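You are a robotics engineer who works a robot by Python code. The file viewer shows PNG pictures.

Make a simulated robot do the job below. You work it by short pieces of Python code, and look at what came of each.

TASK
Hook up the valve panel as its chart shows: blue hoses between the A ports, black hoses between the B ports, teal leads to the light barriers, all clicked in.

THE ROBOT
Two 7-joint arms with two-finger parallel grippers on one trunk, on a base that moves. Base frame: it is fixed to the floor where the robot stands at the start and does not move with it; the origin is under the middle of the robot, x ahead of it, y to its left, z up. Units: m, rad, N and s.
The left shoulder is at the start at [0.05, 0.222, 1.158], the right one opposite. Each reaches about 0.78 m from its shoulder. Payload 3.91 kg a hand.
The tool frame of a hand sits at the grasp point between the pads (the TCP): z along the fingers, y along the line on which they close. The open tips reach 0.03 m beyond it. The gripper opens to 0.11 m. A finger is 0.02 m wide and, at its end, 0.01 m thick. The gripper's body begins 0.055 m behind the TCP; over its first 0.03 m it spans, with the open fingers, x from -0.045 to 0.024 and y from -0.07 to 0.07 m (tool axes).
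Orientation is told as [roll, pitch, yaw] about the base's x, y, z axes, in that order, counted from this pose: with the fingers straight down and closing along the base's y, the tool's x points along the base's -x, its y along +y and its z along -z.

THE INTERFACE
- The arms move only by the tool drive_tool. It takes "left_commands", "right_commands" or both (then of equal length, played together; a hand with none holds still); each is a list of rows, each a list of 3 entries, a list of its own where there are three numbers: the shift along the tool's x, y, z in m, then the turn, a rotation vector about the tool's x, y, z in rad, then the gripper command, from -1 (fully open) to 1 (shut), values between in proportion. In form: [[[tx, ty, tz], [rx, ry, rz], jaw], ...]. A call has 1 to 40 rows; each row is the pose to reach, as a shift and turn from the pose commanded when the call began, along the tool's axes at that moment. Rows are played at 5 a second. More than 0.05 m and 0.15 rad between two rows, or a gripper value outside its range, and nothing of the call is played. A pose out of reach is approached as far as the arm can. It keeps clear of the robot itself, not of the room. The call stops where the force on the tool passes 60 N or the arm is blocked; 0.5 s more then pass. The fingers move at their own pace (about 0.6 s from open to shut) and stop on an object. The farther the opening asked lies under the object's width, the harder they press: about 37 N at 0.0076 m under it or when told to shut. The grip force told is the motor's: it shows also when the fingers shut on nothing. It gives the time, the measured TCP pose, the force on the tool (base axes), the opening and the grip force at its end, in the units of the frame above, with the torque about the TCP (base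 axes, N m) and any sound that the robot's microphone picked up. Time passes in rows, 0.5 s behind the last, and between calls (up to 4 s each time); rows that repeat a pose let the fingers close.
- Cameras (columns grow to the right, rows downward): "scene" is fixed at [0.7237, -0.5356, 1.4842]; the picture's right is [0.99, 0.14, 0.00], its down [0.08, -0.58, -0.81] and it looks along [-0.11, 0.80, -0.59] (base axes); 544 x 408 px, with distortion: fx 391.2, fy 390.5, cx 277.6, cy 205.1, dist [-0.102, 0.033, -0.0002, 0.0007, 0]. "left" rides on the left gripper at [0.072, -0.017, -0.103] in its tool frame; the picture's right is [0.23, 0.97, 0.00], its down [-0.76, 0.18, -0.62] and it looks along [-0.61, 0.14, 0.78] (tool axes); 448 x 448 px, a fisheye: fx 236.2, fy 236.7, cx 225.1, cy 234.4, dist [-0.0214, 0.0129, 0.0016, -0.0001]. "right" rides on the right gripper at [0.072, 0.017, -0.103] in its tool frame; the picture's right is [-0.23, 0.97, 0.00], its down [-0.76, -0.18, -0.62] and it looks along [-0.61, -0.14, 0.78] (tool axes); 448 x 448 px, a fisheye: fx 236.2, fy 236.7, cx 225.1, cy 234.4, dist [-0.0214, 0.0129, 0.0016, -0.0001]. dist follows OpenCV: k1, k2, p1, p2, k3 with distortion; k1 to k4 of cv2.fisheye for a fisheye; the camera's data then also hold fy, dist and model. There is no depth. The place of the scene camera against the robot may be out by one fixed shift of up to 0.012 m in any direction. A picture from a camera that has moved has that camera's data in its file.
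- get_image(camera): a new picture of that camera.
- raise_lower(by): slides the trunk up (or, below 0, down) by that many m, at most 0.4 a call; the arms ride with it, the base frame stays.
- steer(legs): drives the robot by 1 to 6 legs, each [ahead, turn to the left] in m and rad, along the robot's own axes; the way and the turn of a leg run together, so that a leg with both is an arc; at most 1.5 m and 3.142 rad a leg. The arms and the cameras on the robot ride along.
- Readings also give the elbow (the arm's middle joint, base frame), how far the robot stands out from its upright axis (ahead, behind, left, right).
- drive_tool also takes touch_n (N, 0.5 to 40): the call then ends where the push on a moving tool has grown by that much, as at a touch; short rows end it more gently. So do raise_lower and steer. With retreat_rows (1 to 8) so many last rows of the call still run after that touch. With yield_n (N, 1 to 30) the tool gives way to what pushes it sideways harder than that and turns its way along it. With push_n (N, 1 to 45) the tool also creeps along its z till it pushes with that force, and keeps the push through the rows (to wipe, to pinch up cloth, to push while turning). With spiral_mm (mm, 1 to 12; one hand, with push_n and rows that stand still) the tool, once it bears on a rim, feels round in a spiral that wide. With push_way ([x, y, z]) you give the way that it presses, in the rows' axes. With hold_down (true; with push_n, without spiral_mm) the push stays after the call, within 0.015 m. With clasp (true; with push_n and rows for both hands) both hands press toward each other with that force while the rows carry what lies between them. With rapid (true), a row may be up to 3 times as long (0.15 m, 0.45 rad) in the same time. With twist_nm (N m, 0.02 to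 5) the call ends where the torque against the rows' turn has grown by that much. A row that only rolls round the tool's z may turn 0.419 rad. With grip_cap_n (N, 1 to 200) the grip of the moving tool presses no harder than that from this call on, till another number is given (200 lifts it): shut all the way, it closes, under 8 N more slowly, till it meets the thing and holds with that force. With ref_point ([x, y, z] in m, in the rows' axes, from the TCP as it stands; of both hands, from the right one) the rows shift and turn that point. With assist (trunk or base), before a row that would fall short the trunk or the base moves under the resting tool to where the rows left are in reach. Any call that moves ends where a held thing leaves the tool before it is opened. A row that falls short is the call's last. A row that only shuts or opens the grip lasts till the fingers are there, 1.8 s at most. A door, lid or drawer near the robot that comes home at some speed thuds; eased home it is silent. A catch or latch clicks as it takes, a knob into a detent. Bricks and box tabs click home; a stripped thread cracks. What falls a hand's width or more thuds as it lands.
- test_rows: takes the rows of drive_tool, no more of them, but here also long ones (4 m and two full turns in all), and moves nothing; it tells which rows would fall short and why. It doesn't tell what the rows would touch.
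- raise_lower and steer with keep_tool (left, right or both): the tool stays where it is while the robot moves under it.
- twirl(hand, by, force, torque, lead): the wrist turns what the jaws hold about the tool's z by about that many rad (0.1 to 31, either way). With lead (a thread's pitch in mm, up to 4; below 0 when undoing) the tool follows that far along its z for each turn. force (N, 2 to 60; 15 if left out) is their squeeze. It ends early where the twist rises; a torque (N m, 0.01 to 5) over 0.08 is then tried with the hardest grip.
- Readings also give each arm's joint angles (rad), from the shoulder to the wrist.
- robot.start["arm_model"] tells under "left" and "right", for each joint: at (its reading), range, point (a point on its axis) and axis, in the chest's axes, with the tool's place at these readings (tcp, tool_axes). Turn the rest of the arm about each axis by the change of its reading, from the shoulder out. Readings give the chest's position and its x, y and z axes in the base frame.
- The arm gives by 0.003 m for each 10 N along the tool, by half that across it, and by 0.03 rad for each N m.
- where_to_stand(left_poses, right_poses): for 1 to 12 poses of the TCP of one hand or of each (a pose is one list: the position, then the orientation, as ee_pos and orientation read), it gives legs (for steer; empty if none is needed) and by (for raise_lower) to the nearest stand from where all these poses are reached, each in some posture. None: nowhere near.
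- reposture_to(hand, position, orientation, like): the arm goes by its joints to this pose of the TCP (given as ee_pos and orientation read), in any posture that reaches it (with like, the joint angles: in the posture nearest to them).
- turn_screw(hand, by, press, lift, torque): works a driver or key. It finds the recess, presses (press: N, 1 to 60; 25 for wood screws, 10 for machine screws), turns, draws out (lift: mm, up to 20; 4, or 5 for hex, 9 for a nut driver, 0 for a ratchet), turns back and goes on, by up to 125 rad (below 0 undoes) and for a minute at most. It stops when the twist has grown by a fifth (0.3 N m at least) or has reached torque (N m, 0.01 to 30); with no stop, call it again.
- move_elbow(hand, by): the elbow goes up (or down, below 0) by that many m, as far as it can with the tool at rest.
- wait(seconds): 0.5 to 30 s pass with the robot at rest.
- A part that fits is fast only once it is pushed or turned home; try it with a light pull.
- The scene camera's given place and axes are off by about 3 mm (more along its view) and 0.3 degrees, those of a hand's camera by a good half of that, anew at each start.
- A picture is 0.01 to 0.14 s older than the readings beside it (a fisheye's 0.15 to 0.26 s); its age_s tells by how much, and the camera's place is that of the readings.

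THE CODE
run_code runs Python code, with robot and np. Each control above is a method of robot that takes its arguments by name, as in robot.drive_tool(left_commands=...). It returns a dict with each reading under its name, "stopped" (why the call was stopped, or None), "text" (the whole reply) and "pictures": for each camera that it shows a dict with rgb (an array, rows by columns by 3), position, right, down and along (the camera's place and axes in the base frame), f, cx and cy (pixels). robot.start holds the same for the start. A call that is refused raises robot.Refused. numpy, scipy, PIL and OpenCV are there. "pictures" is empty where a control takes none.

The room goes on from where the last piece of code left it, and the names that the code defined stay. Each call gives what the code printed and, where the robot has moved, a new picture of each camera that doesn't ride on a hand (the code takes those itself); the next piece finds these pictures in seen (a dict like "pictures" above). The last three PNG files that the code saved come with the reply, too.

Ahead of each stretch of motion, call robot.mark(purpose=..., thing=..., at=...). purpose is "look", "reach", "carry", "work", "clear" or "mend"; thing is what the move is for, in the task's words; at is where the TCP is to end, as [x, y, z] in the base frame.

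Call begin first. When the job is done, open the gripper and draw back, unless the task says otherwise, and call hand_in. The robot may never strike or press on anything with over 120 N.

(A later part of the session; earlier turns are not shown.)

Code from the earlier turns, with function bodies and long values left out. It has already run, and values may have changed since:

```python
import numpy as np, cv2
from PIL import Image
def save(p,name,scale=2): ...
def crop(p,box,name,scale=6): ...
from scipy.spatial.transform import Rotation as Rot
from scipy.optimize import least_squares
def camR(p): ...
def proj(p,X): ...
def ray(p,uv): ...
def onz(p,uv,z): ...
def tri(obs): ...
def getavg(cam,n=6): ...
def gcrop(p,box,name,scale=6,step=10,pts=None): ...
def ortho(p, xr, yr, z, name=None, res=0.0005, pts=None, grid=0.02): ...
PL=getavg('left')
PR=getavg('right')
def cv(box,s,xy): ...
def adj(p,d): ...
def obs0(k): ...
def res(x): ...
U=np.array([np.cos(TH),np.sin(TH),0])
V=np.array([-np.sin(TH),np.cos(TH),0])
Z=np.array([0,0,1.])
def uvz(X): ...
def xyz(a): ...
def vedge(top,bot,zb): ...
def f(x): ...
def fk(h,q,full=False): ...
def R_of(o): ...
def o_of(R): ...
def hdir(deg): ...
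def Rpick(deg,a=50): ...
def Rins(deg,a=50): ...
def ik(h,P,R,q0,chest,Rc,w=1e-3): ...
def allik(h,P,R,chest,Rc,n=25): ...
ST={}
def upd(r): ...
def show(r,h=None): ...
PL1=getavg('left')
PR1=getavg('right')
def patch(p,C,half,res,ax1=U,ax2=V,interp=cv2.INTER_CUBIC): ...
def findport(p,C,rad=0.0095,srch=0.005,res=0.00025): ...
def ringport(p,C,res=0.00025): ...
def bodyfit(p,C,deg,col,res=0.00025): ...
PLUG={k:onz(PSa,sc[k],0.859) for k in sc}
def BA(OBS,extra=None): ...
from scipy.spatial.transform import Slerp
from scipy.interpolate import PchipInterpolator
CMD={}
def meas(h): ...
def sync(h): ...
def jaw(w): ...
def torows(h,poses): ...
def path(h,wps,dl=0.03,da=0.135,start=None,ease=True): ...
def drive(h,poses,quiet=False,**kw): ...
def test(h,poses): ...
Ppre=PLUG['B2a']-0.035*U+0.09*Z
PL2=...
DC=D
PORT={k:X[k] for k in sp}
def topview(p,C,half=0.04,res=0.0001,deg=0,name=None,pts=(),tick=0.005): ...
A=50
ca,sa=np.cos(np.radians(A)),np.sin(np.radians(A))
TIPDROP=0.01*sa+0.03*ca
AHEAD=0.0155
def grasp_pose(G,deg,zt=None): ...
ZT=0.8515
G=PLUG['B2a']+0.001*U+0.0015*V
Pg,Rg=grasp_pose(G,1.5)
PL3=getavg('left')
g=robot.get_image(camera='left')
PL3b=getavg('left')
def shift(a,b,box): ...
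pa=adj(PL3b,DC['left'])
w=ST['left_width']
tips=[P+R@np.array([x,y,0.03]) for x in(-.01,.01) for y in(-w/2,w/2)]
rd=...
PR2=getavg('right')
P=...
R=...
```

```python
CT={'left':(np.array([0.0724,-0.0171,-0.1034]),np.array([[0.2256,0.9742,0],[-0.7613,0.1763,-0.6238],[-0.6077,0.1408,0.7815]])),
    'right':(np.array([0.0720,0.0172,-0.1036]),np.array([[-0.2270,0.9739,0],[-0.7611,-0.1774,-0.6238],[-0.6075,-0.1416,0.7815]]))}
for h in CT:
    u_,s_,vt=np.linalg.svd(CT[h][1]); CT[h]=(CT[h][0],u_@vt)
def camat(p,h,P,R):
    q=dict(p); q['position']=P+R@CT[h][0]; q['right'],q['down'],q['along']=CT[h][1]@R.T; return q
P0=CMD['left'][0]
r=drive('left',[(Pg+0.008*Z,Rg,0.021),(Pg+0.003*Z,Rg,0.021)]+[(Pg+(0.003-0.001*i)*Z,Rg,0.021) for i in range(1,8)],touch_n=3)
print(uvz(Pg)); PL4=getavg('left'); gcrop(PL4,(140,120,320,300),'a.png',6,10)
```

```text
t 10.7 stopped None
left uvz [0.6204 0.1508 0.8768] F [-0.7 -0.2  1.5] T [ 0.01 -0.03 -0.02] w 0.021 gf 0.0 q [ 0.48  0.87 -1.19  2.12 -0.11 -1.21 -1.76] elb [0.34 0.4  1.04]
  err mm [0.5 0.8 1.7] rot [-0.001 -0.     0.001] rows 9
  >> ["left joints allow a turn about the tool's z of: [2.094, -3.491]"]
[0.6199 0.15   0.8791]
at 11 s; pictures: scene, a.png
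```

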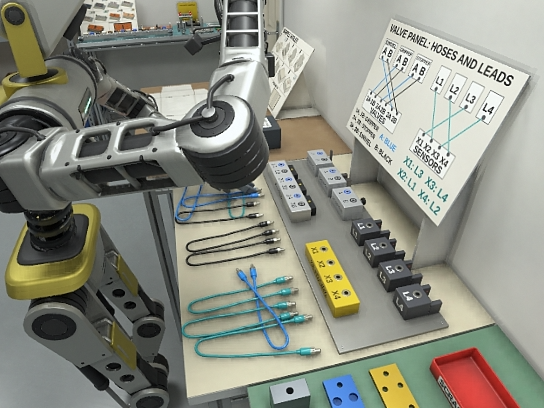

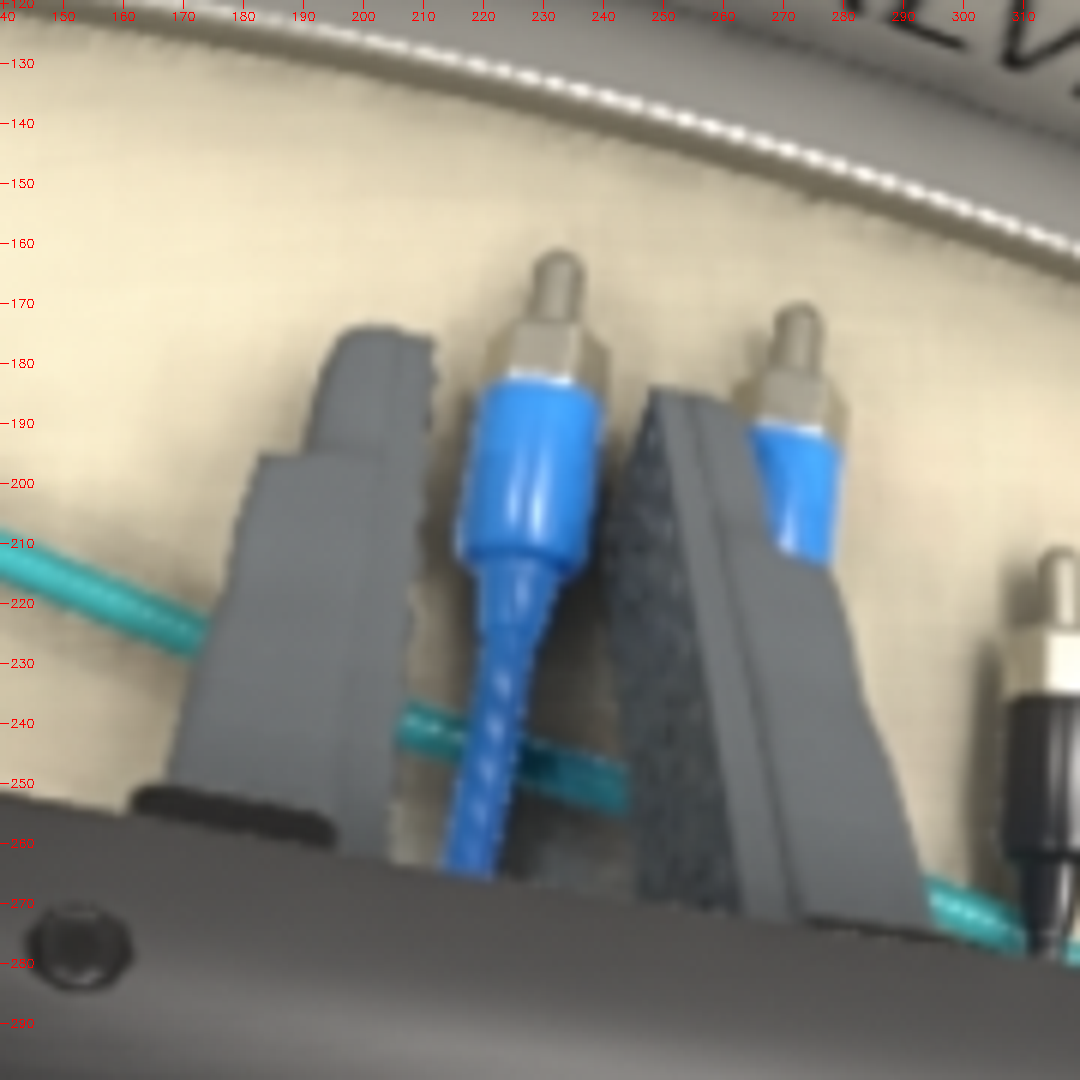

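```python
Pc=CMD['left'][0]+0.0006*Z
r=drive('left',[(Pc,Rg,0.0),(Pc,Rg,0.0),(Pc,Rg,0.0)])
print(r['text'])
PL5=getavg('left'); gcrop(PL5,(140,120,320,300),'a.png',6,10)
for nm,p,Pz in (('L3',PL3,Pg+0.017*Z),('L4',PL4,Pc-0.0006*Z),('L5',PL5,Pc)):
    pa=adj(camat(p,'left',Pz,Rg),DC['left'])
    print(nm,[ (uvz(ringport(pa,PORT[k])-PORT[k])*1000).round(1)[:2] for k in ['1A','1B','2A','2B','3A']])
topview(pa,PLUG['B2a']-0.002*Z,0.05,name='b.png')
```

```text
t 11.7 stopped None
left uvz [0.6202 0.1507 0.8768] F [0.2 0.  2.6] T [ 0.03 -0.02  0.01] w 0.0122 gf 37.1 q [ 0.48  0.87 -1.19  2.12 -0.11 -1.21 -1.76] elb [0.34 0.4  1.04]
  err mm [0.4 0.7 1.1] rot [ 0.001 -0.002  0.003] rows 3
  >> ["left joints allow a turn about the tool's z of: [2.094, -3.491]"]
clock: 11.7
left_ee_pos: [0.5186, 0.3721, 0.8768]
left_orientation: [-0.001, 0.875, -2.729]
left_contact_force: [0.2, 0.1, 2.6]
left_mean force: [-0.1, 0.54, 2.97]
left_wrist_torque: [0.04, -0.01, 0.01]
left_width: 0.0122
left_finger_force: 37.1
left_joint angles: [0.48, 0.867, -1.194, 2.119, -0.112, -1.21, -1.756]
left_elbow: [0.1672, 0.5019, 1.0384]
right_ee_pos: [0.5918, 0.1139, 1.2099]
right_orientation: [-0.001, -0.001, 0.389]
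right_contact_force: [0.9, 0.6, -0.3]
right_mean force: [0.11, 0.11, -0.31]
right_wrist_torque: [0.0, 0.01, 0.03]
right_width: 0.11
right_finger_force: 0.1
right_joint angles: [1.749, 0.438, -1.183, 1.712, -1.326, 1.998, -1.782]
right_elbow: [0.6175, -0.1464, 1.272]
left joints allow a turn about the tool's z of: [2.094, -3.491]
trunk travel left (down, up): [-0.46, 0.022]
robot x, y, heading: [0.1953, 0.0391, 0.39]
stands out: [0.455, 0.293, 0.504, 0.398]
chest position: [0.1955, 0.0392, 1.2187]
chest axes: [[0.9252, 0.3794, 0.0002], [-0.3794, 0.9252, 0.0], [-0.0002, -0.0001, 1.0]]
L3 [array([-0.5, -1.3]), array([-0.6, -0.7]), array([-0.6,  0.1]), array([-0.9,  0.7]), array([-1. ,  1.5])]
L4 [array([ 1.3, -0.6]), array([ 1.2, -0.5]), array([ 1. , -0.3]), array([ 0.9, -0.2]), array([0.7, 0.1])]
L5 [array([ 1.7, -0.5]), array([ 1.6, -0.5]), array([ 1.4, -0.4]), array([ 1.3, -0.3]), array([ 1.2, -0.2])]
at 12 s; pictures: scene, a.png, b.png
```

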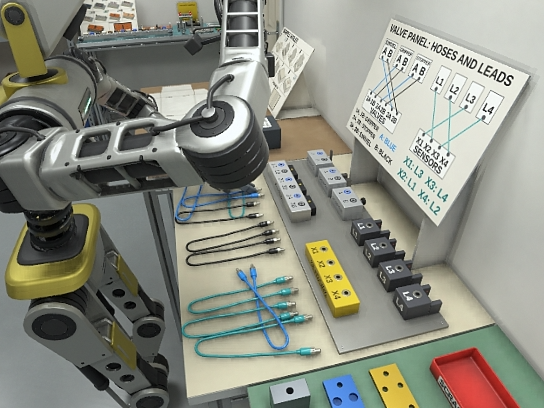

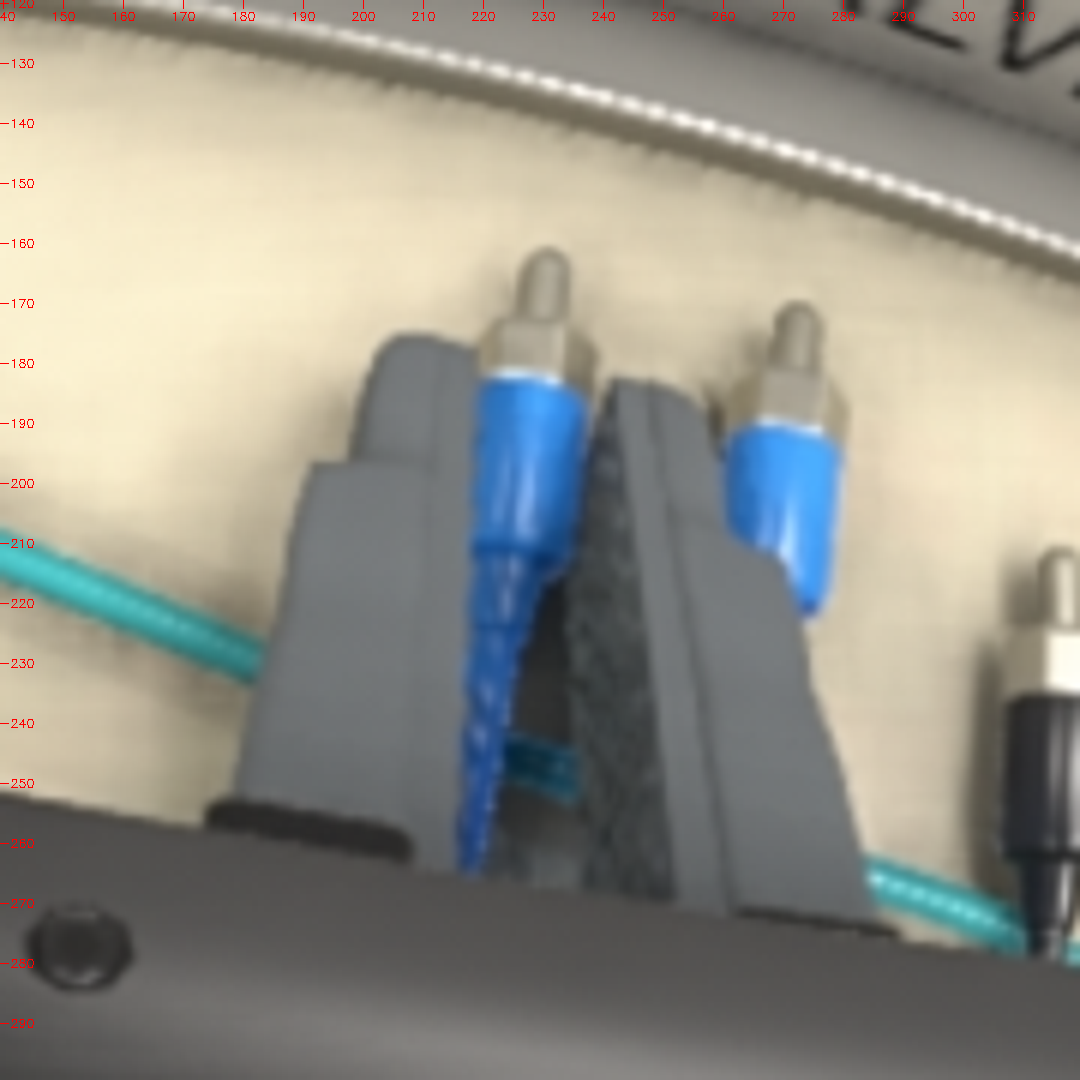

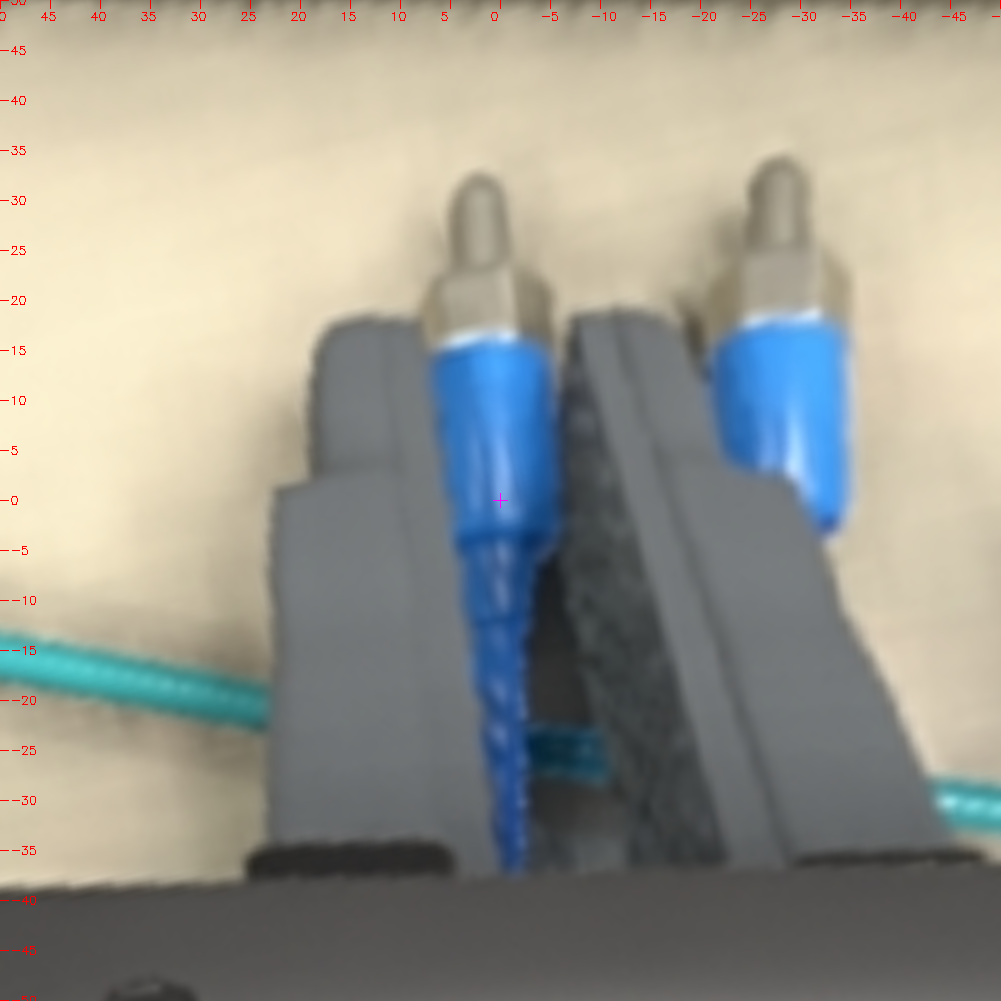

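```python
ZT=0.8498
NAX=(U-Z)/np.sqrt(2)
def Rmix(h,s,deg):
    return Rot.from_rotvec(Z*np.radians(deg)).as_matrix()@Rot.from_rotvec(NAX*np.pi*s*(-1 if h=='left' else 1)).as_matrix()@Rpick(0)
print(np.abs(Rmix('left',1,10)-Rins(10)).max())
TT=np.array([ca,0,sa]); TN=np.array([sa,0,-ca])   # plug axis, and pick-up "up", in tool axes
TIP={'left':0.0474*TT-0.0202*TN}
def resample(h,dense,dl=0.03,da=0.14):
    P=np.array([d[0] for d in dense]); Rs=Rot.from_matrix([d[1] for d in dense]); W=np.array([d[2] for d in dense])
    c=np.r_[0,np.cumsum(np.maximum(np.maximum(np.linalg.norm(np.diff(P,axis=0),axis=1)/dl,(Rs[:-1].inv()*Rs[1:]).magnitude()/da),1e-6))]
    n=max(1,int(np.ceil(c[-1]))); tt=np.r_[np.arange(1,n),n-0.3,n]/n*c[-1]; tt=np.clip(tt,0,c[-1]); sl=Slerp(c,Rs)
    return [(np.array([np.interp(a,c,P[:,i]) for i in range(3)]),sl([a]).as_matrix()[0],float(np.interp(a,c,W))) for a in tt]
def flow(h,keys,ref,dl=0.03,da=0.14):
    """keys: (point of ref in base, s, deg, w); the first key is the commanded start"""
    K=np.array([np.r_[k[0],k[1],k[2],k[3]] for k in keys])
    t=[0]
    for a,b in zip(K[:-1],K[1:]): t.append(t[-1]+max(np.linalg.norm(b[:3]-a[:3])/dl,np.hypot((b[3]-a[3])*np.pi,np.radians(b[4]-a[4]))/da,0.5))
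    f=PchipInterpolator(t,K); ts=np.linspace(0,t[-1],300); dense=[]
    P0,Rb=CMD[h]; R1=Rmix(h,K[0,3],K[0,4]); dr=Rot.from_matrix(Rb@R1.T).as_rotvec(); dp=P0+Rb@ref-K[0,:3]
    for a in ts:
        k=f(a); fade=max(0,1-a/t[min(2,len(t)-1)]); R=Rot.from_rotvec(dr*fade).as_matrix()@Rmix(h,k[3],k[4]); dense.append((k[:3]+dp*fade-R@ref,R,k[5]))
    return resample(h,dense,dl,da)
def tipnow(h): return CMD[h][0]+CMD[h][1]@TIP[h]
h='left'; T0=tipnow(h); Pp=PORT['1A']
keys=[(T0,0,1.5,0),(T0+0.03*Z,0.05,1.5,0),(0.5*(T0+Pp)*[1,1,0]+0.93*Z,0.5,0,0),(Pp+0.028*Z,0.93,0,0),(Pp+0.014*Z,1,0,0)]
poses=flow(h,keys,TIP[h]); test(h,poses)
for p in poses[::3]: print(uvz(p[0]),uvz(p[0]+p[1]@TIP[h]))
```

```text
3.3306690738754696e-16
24 every row is in reach
[0.62   0.1475 0.9032] [0.6672 0.1512 0.8829]
[0.6264 0.144  0.9294] [0.6716 0.1549 0.9073]
[0.6416 0.1483 0.9482] [0.6831 0.1644 0.9222]
[0.6599 0.1566 0.9603] [0.6963 0.1755 0.9292]
[0.6769 0.1663 0.9665] [0.7079 0.1851 0.9299]
[0.6956 0.1808 0.9704] [0.7215 0.1965 0.9287]
[0.7107 0.196  0.9715] [0.7329 0.206  0.926 ]
[0.7161 0.2063 0.9663] [0.7364 0.209  0.919 ]
at 12 s; pictures: scene
```

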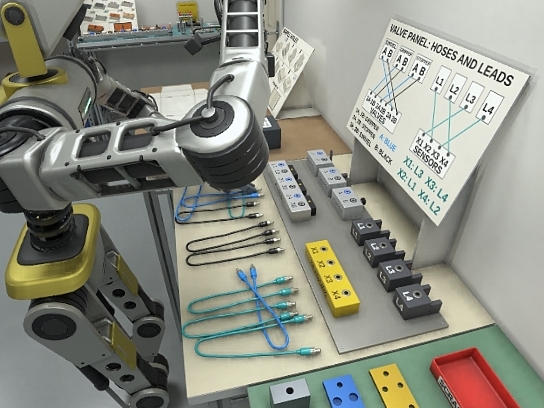

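```python
robot.mark(purpose='carry',thing='blue hose plug to port 1A',at=list(poses[-1][0]))
r=drive(h,poses)
def look(h,name='l.png',box=(0,0,448,330),sc=2.6,pts=None):
    p=getavg(h,4); q=adj(camat(p,h,*CMD[h]),DC[h]); gcrop(q,box,name,sc,20,pts=pts); return p
PL6=look('left')
gcrop(adj(camat(PL6,h,*CMD[h]),DC[h]),(170,100,300,250),'a.png',7,10,pts=[PORT['1A'],PORT['1B'],tipnow(h)])
gcrop(getavg('right',4),(180,0,448,260),'r.png',4,20)
```

```text
t 17.0 stopped None
left uvz [0.7171 0.2088 0.9555] F [-0.2 -0.6 -1.1] T [ 0.01 -0.04 -0.04] w 0.0122 gf 36.8 q [ 0.31  0.16 -0.04  1.91  0.13 -1.51  0.09] elb [0.35 0.23 0.95]
  err mm [ 0.9 -0.2 -0.5] rot [0.001 0.    0.003] rows 24
  >> ["left joints allow a turn about the tool's z of: [4.014, -0.873]"]
at 17 s; pictures: scene, l.png, a.png, r.png
```

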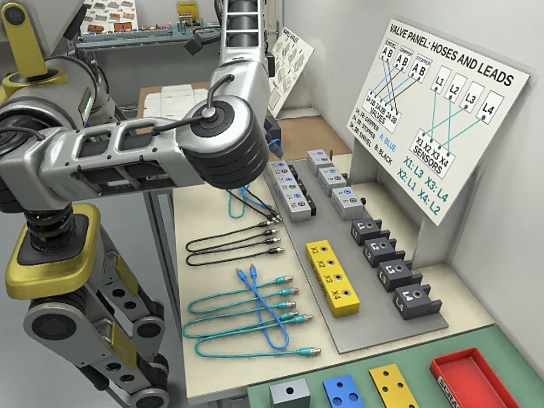

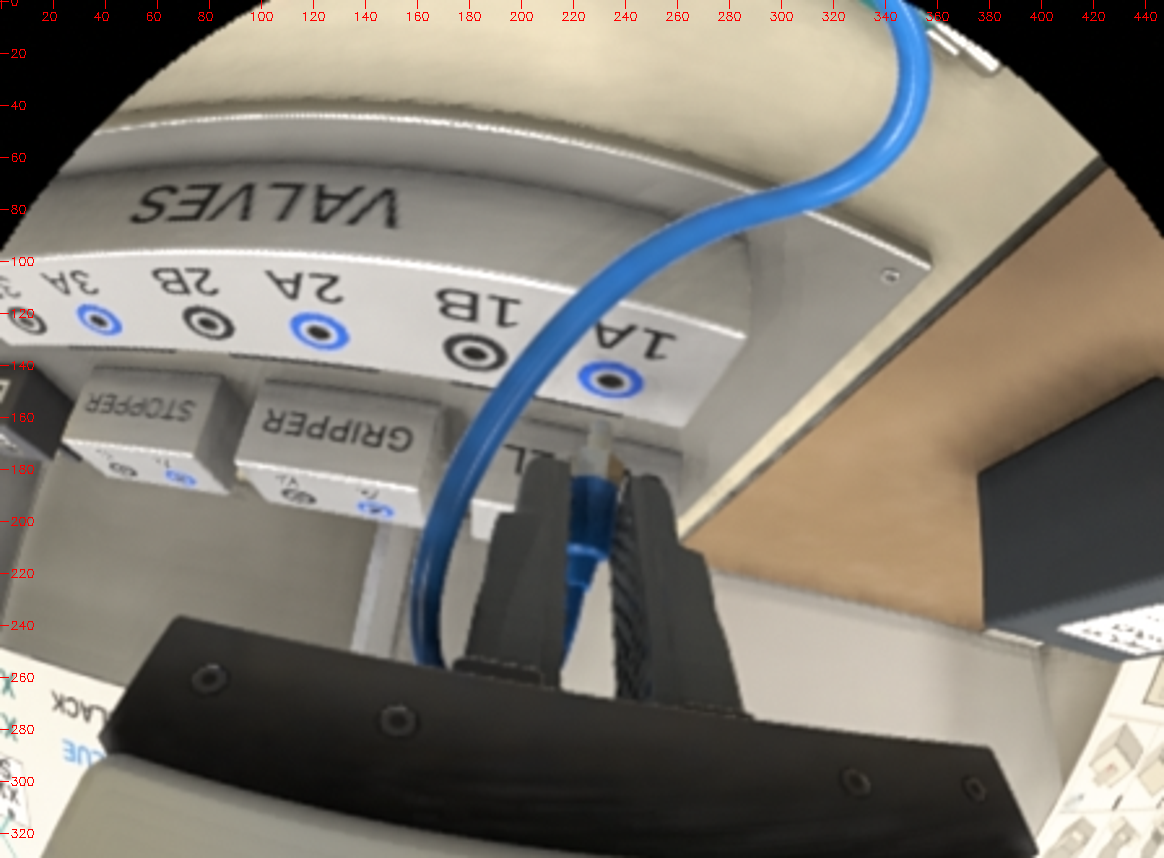

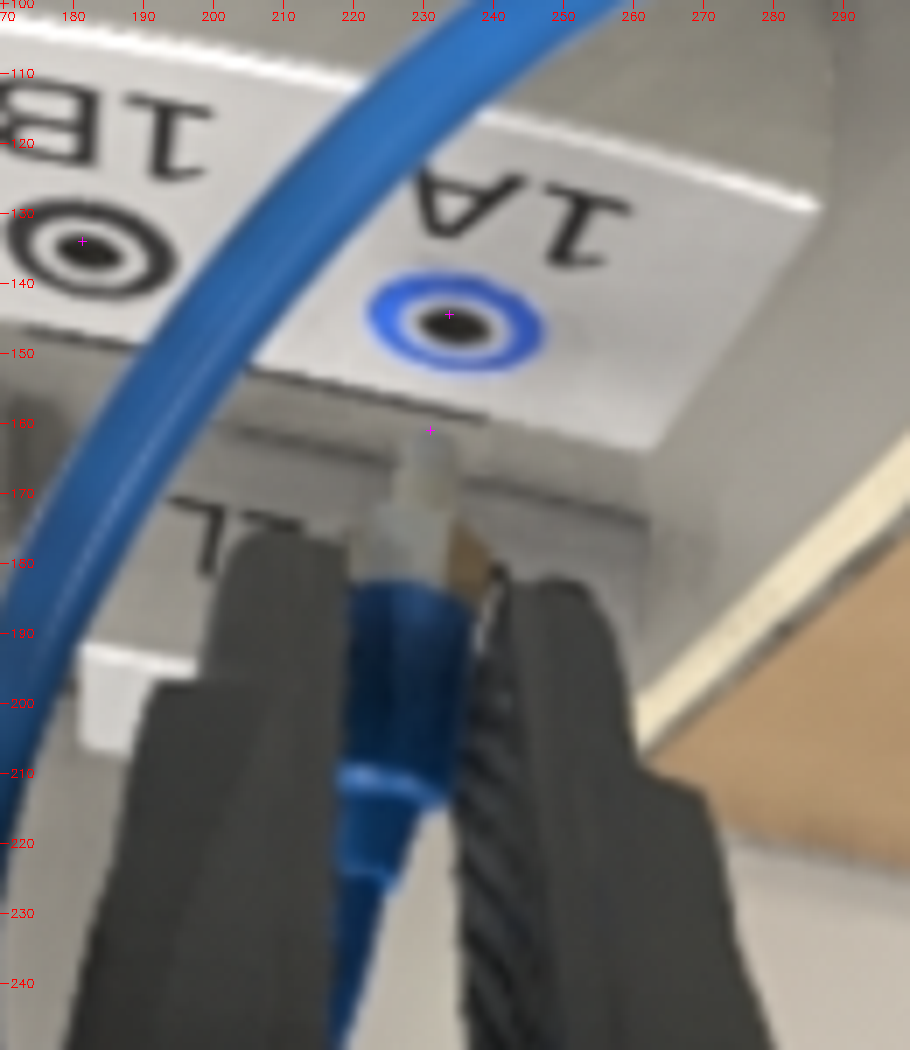

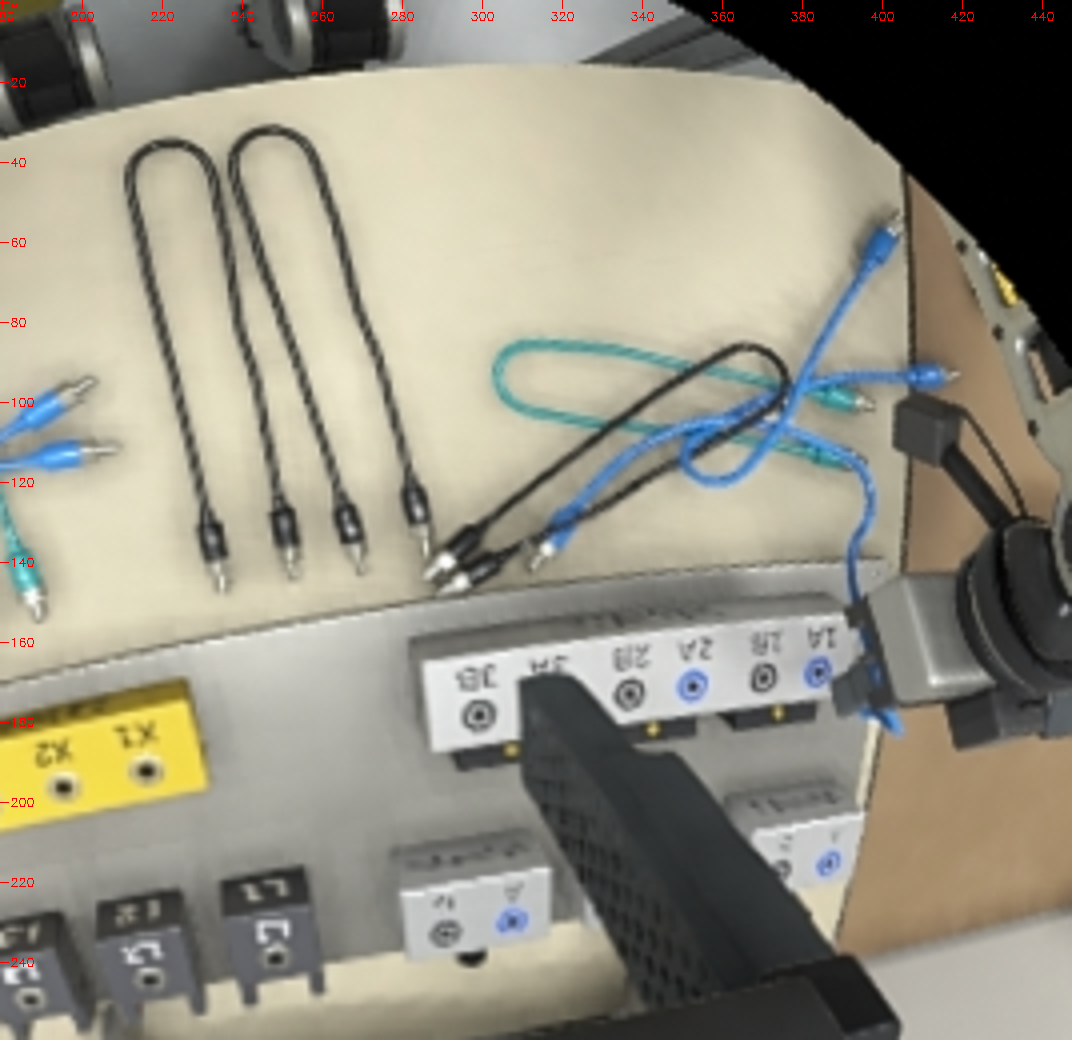

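```python
def tview(p,ur,vr,z,name=None,res=0.0004,grid=0.02,pts=()):
    us=np.arange(ur[1],ur[0],-res); vs=np.arange(vr[1],vr[0],-res)
    A_,B_=np.meshgrid(us,vs,indexing='ij'); P=A_.reshape(-1,1)*U+B_.reshape(-1,1)*V+z*Z
    uv=proj(p,P).astype(np.float32)
    im=cv2.remap(p['rgb'],uv[:,0].reshape(A_.shape),uv[:,1].reshape(A_.shape),cv2.INTER_CUBIC)
    for x in np.arange(np.ceil(ur[0]/grid)*grid,ur[1],grid):
        r_=int(round((ur[1]-x)/res)); cv2.line(im,(0,r_),(8,r_),(255,0,0),1); cv2.putText(im,'%.2f'%x,(10,r_+4),0,.35,(255,0,0),1)
    for y in np.arange(np.ceil(vr[0]/grid)*grid,vr[1],grid):
        c=int(round((vr[1]-y)/res)); cv2.line(im,(c,0),(c,8),(255,0,0),1); cv2.putText(im,'%.2f'%y,(c-14,20),0,.35,(255,0,0),1)
    for q in pts:
        q=uvz(q); cv2.drawMarker(im,(int(round((vr[1]-q[1])/res)),int(round((ur[1]-q[0])/res))),(255,0,255),cv2.MARKER_CROSS,9,1)
    if name: Image.fromarray(im).save(name)
    return im
PRx=adj(getavg('right',8),DC['right']); PSx=adj(getavg('scene',4),DC['scene'])
tview(PRx,(0.42,0.80),(-0.08,0.38),0.857,'a.png')
gcrop(PSx,(200,120,310,250),'b.png',8)
save(getavg('left'),'l.png',2.2)
```

```text
at 17 s; pictures: a.png, b.png, l.png
```

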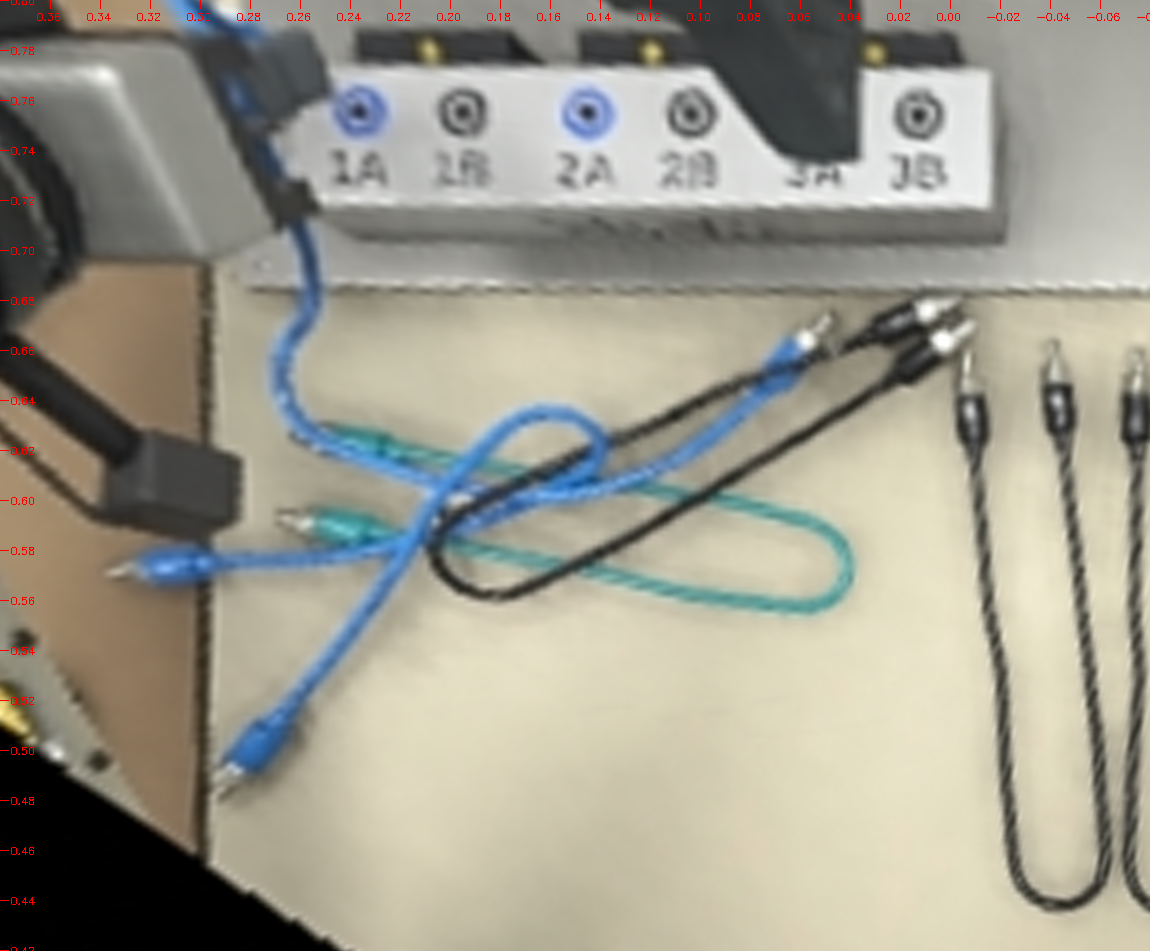

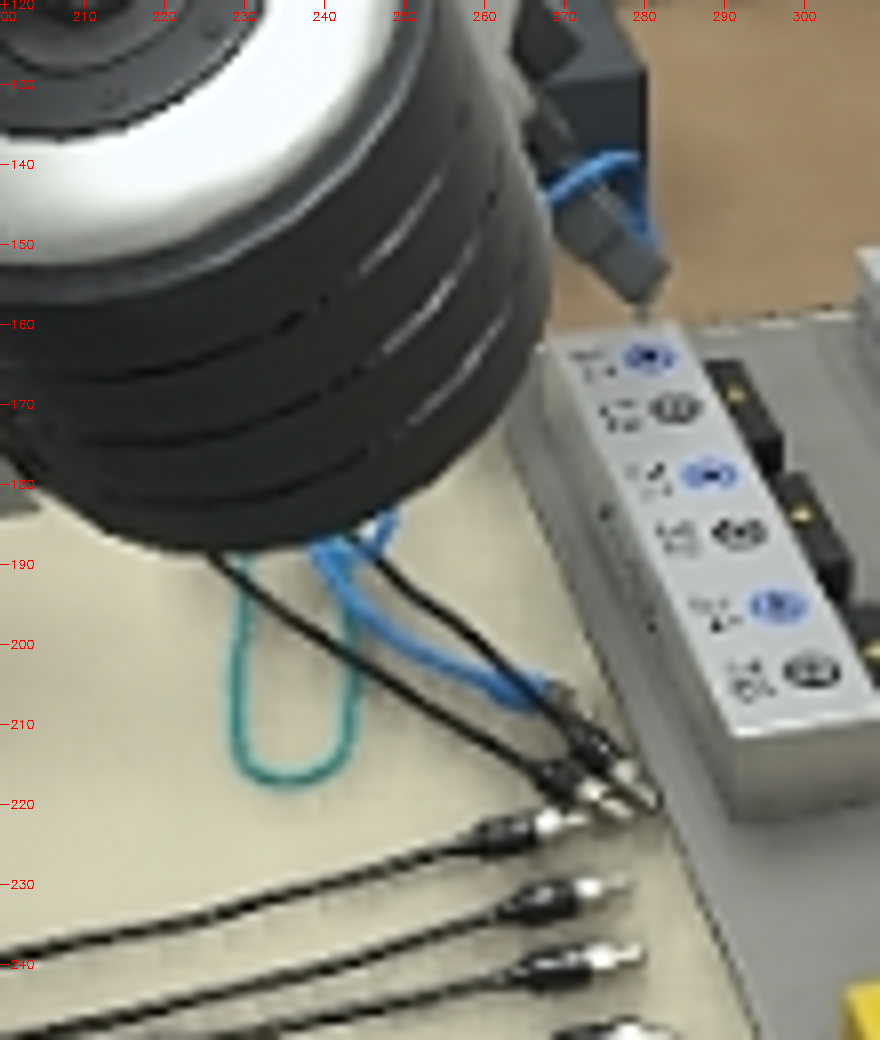

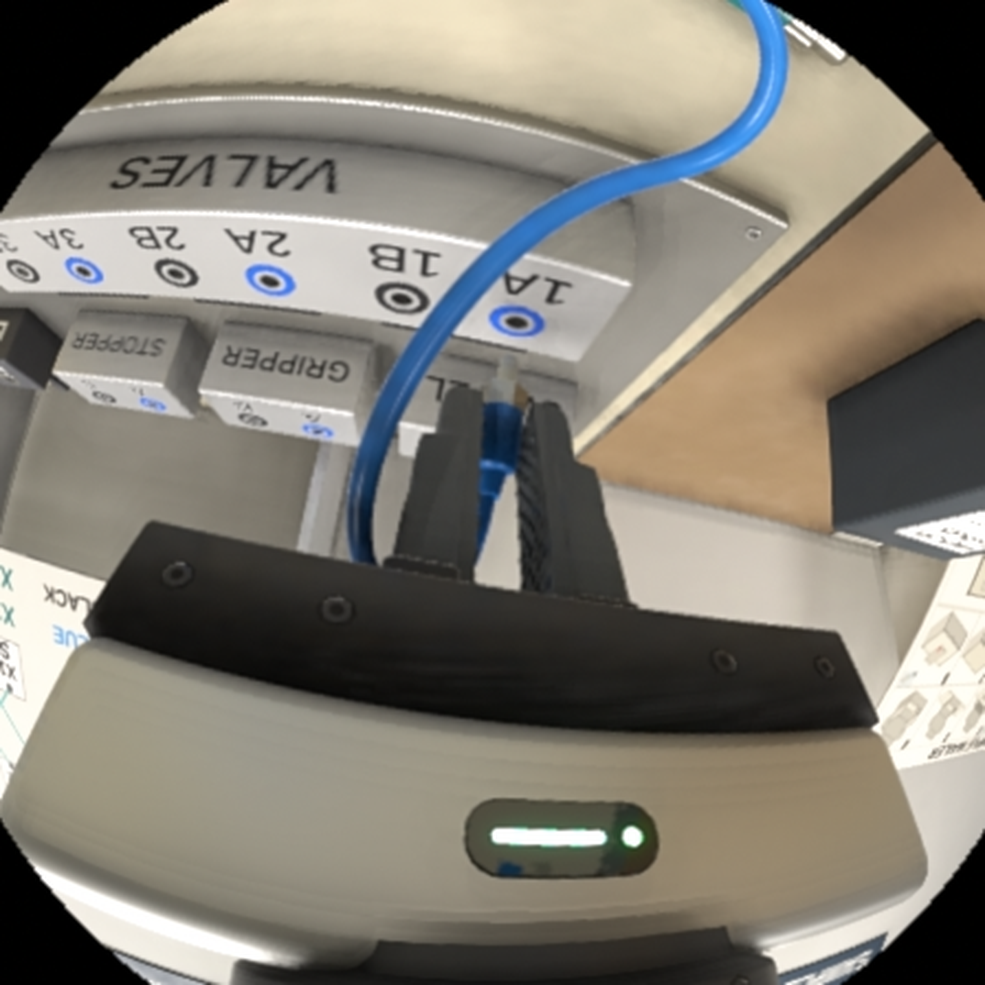

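```python
def holeport(p,C,res=0.0002):
    C=np.array(C,float)
    for it in range(5):
        im=patch(p,C,0.006,res); g=im.astype(np.float32).mean(2); n=g.shape[0]//2
        yy,xx=np.mgrid[-n:n+1,-n:n+1]; rr=np.hypot(xx,yy)*res
        lo=g[rr<0.003].min(); hi=np.percentile(g[(rr>0.004)&(rr<0.0056)],50)
        w=np.clip(((hi+lo)/2-g)/(0.3*max(hi-lo,10))+0.5,0,1); w[rr>0.0046]=0
        if w.sum()==0: break
        C=C-U*res*(w*yy).sum()/w.sum()-V*res*(w*xx).sum()/w.sum()
    return C
def pnp(h,p,ports,P=None,R=None,fn=None,verbose=True):
    P=CMD[h][0] if P is None else P; R=CMD[h][1] if R is None else R
    d=np.zeros(6)
    def cam(d): return adj(camat(p,h,P+d[:3],Rot.from_rotvec(d[3:]).as_matrix()@R),DC[h])
    for it in range(2):
        q=cam(d); uv=np.array([proj(q,(fn or (ringport if k[0] in '123WGS' else holeport))(q,PORT[k]))[0] for k in ports]); Xs=np.array([PORT[k] for k in ports])
        s=least_squares(lambda d:np.r_[((proj(cam(d),Xs)-uv)/0.25).ravel(),d[:3]/0.0015,d[3:]/0.002],d,loss='soft_l1',x_scale=0.001); d=s.x
    if verbose: print('pnp mm',(uvz(d[:3])*1000).round(2),'mrad',(uvz(d[3:])*1000).round(1),'res px',np.linalg.norm(proj(cam(d),Xs)-uv,axis=1).round(2))
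    return d,cam(d),uv
d6,c6,uv6=pnp('left',PL6,['1A','2A','2B','3A','GA','SA'])
d5,c5,uv5=pnp('left',PL5,['1A','1B','2A','2B','3A','3B'],Pc,Rg)
d4,c4,uv4=pnp('left',PL4,['1A','1B','2A','2B','3A','3B'],Pc-0.0006*Z,Rg)
d3,c3,uv3=pnp('left',PL3,['1A','1B','2A','2B','3A','3B'],Pg+0.017*Z,Rg)
d2,c2,uv2=pnp('left',PL2,['1A','1B','2A','2B','3A','3B','WA','WB','GA','GB','SA','SB'],Ppre,Rpick(0))
gcrop(PSx,(265,135,295,175),'b.png',24,5,pts=[tipnow('left')+d6[:3],PORT['1A']])
# plug B2b tip / K1a from several views
for nm,c in (('L2',c2),('L3',c3),('L4',c4)): print(nm,uvz(c['position']))
ims=[topview(c,PLUG['K1a']+0.01*U,0.025,res=0.000125) for c in (c2,c3,c4)]; Image.fromarray(np.hstack(ims)).save('a.png')
```

```text
pnp mm [-0.67 -1.28 -0.51] mrad [ 1.  -0.8 -0.4] res px [0.51 0.26 0.11 0.29 0.31 0.06]
pnp mm [-1.66  0.36  0.11] mrad [-0.9 -0.   1.1] res px [0.08 0.06 0.08 0.04 0.05 0.1 ]
pnp mm [-1.47  0.34  0.27] mrad [-1.1 -0.1  0.9] res px [0.07 0.07 0.09 0.02 0.04 0.05]
pnp mm [-1.7   0.45  1.91] mrad [-0.8 -0.2  1.2] res px [0.13 0.02 0.14 0.05 0.04 0.09]
pnp mm [-0.53 -0.03 -0.34] mrad [-0.   0.8  0.1] res px [0.08 0.01 0.05 0.04 0.03 0.05 0.06 0.07 0.05 0.12 0.06 0.06]
L2 [0.566  0.1653 1.0696]
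L3 [0.5841 0.1663 1.0182]
L4 [0.5843 0.1663 0.9956]
at 17 s; pictures: b.png, a.png
```

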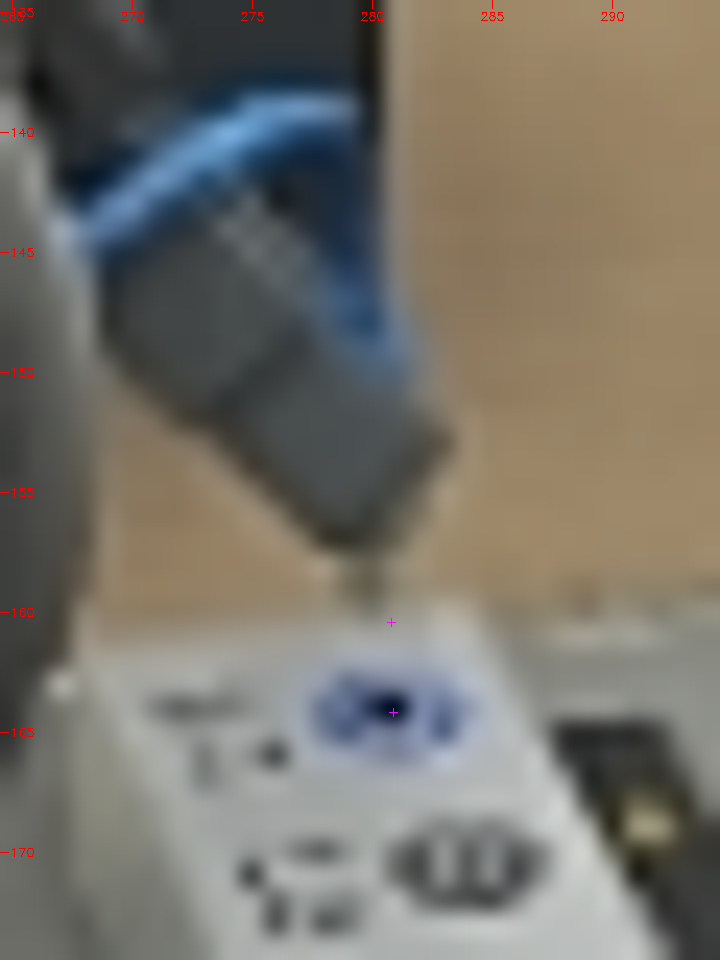

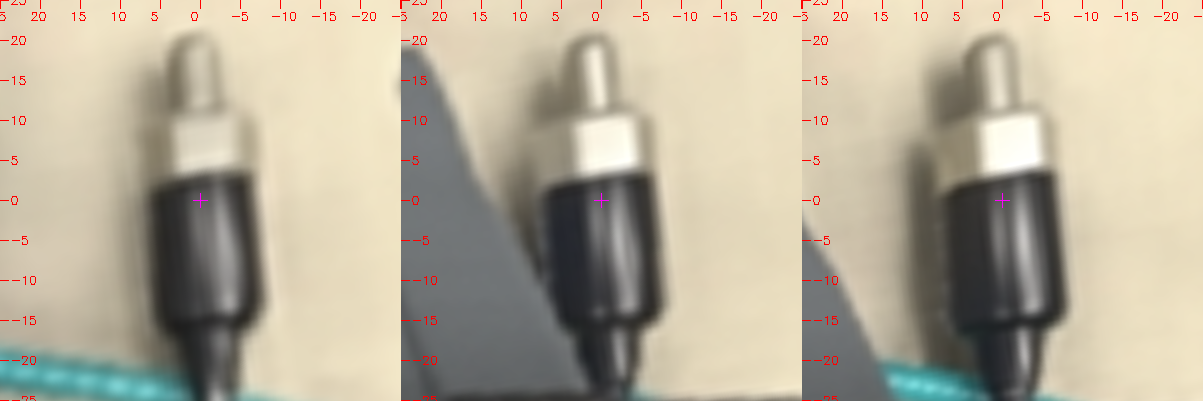

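```python
Ri=Rins(0); off=0.0015*U+0.001*V
def tp(T,R,w=0.0,h='left'): return (T-R@TIP[h],R,w)
robot.mark(purpose='work',thing='blue hose plug into port 1A',at=list(tp(Pp-0.0105*Z,Ri)[0]))
r=drive(h,[tp(Pp+off+z*Z,Ri) for z in (0.008,0.004,0.001,-0.001,-0.003,-0.005)],touch_n=5)
print('tip-port',uvz(meas(h)[0]+meas(h)[1]@TIP[h]-Pp)*1000)
PL7=getavg('left',4); gcrop(PL7,(170,100,300,250),'a.png',7,10)
d7,c7,uv7=pnp('left',PL7,['2A','2B','3A','GA','SA'])
```

```text
t 18.6 stopped None
left uvz [0.7189 0.2101 0.9374] F [ 2.1 -1.6  2.8] T [-0.1  -0.13 -0.02] w 0.0122 gf 36.9 q [ 0.28  0.16 -0.04  1.88  0.13 -1.45  0.09] elb [0.34 0.23 0.94]
  err mm [1.2 0.1 0.4] rot [ 0.    -0.003  0.   ] rows 6
  >> ["left joints allow a turn about the tool's z of: [4.712, -0.873]"]
tip-port [ 2.8603  1.1192 -4.5295]
pnp mm [-0.22 -1.33  1.94] mrad [ 0.4 -0.   1.5] res px [0.18 0.02 0.05 0.17 0.12]
at 19 s; pictures: scene, a.png
```

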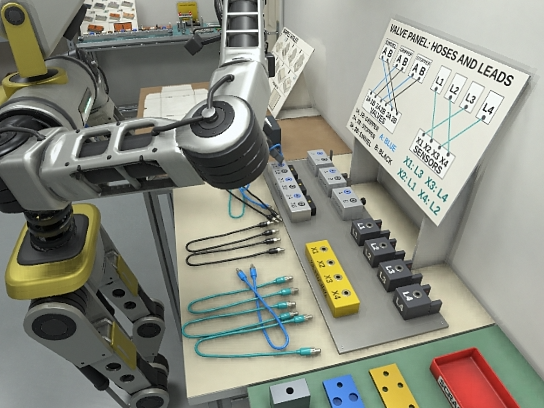

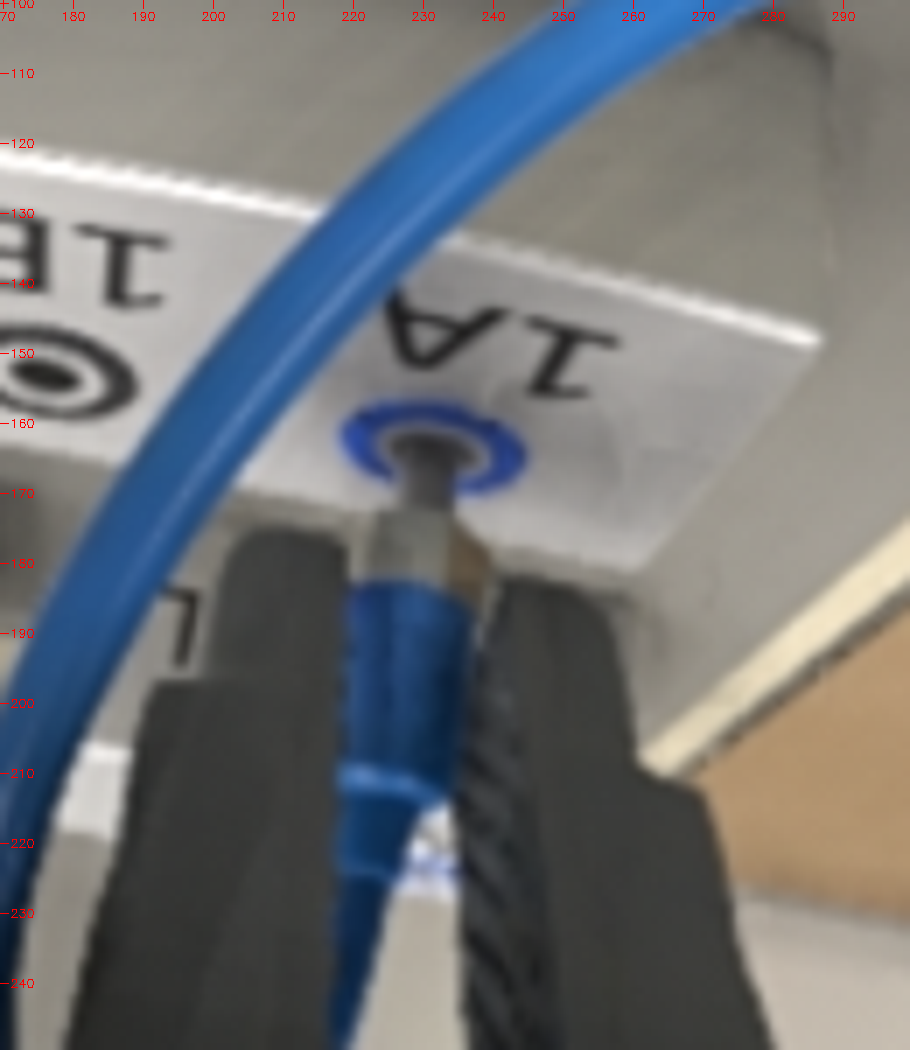

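```python
off=0.0023*U+0.0007*V
r=drive(h,[tp(Pp+off+z*Z+max(0,-0.0115-z)*0.3*U,Ri) for z in (-0.0065,-0.008,-0.0095,-0.011,-0.0125,-0.014,-0.015,-0.016)],touch_n=20)
print('tip-port',uvz(meas(h)[0]+meas(h)[1]@TIP[h]-Pp)*1000)
PL8=getavg('left',4); gcrop(PL8,(170,100,300,250),'a.png',7,10)
d8,c8,uv8=pnp('left',PL8,['2A','2B','3A','GA','SA'])
```

```text
t 20.6 stopped None
left uvz [0.7193 0.2093 0.9324] F [-5.9 -1.2 10. ] T [-0.05  0.07 -0.04] w 0.0122 gf 37.2 q [ 0.27  0.16 -0.05  1.87  0.13 -1.42  0.09] elb [0.34 0.23 0.94]
  err mm [-0.6 -0.4  6.4] rot [ 0.001 -0.006  0.002] rows 8
  >> ["left joints allow a turn about the tool's z of: [4.887, -0.698]"]
tip-port [ 3.3337  0.4079 -9.4683]
code10:8: RuntimeWarning: divide by zero encountered in divide
  w=np.clip((bg-g)/(0.7*(bg-lo)),0,1); w[rr<0.007]=1; w[rr>0.012]=0
code10:8: RuntimeWarning: invalid value encountered in divide
  w=np.clip((bg-g)/(0.7*(bg-lo)),0,1); w[rr<0.007]=1; w[rr>0.012]=0
Traceback (most recent call last):
  File "code25", line 6, in <module>
    d8,c8,uv8=pnp('left',PL8,['2A','2B','3A','GA','SA'])
              ~~~^^^^^^^^^^^^^^^^^^^^^^^^^^^^^^^^^^^^^^^
  File "code23", line 18, in pnp
    s=least_squares(lambda d:np.r_[((proj(cam(d),Xs)-uv)/0.25).ravel(),d[:3]/0.0015,d[3:]/0.002],d,loss='soft_l1',x_scale=0.001); d=s.x
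ValueError: Residuals are not finite in the initial point.
at 21 s; pictures: scene, a.png
```

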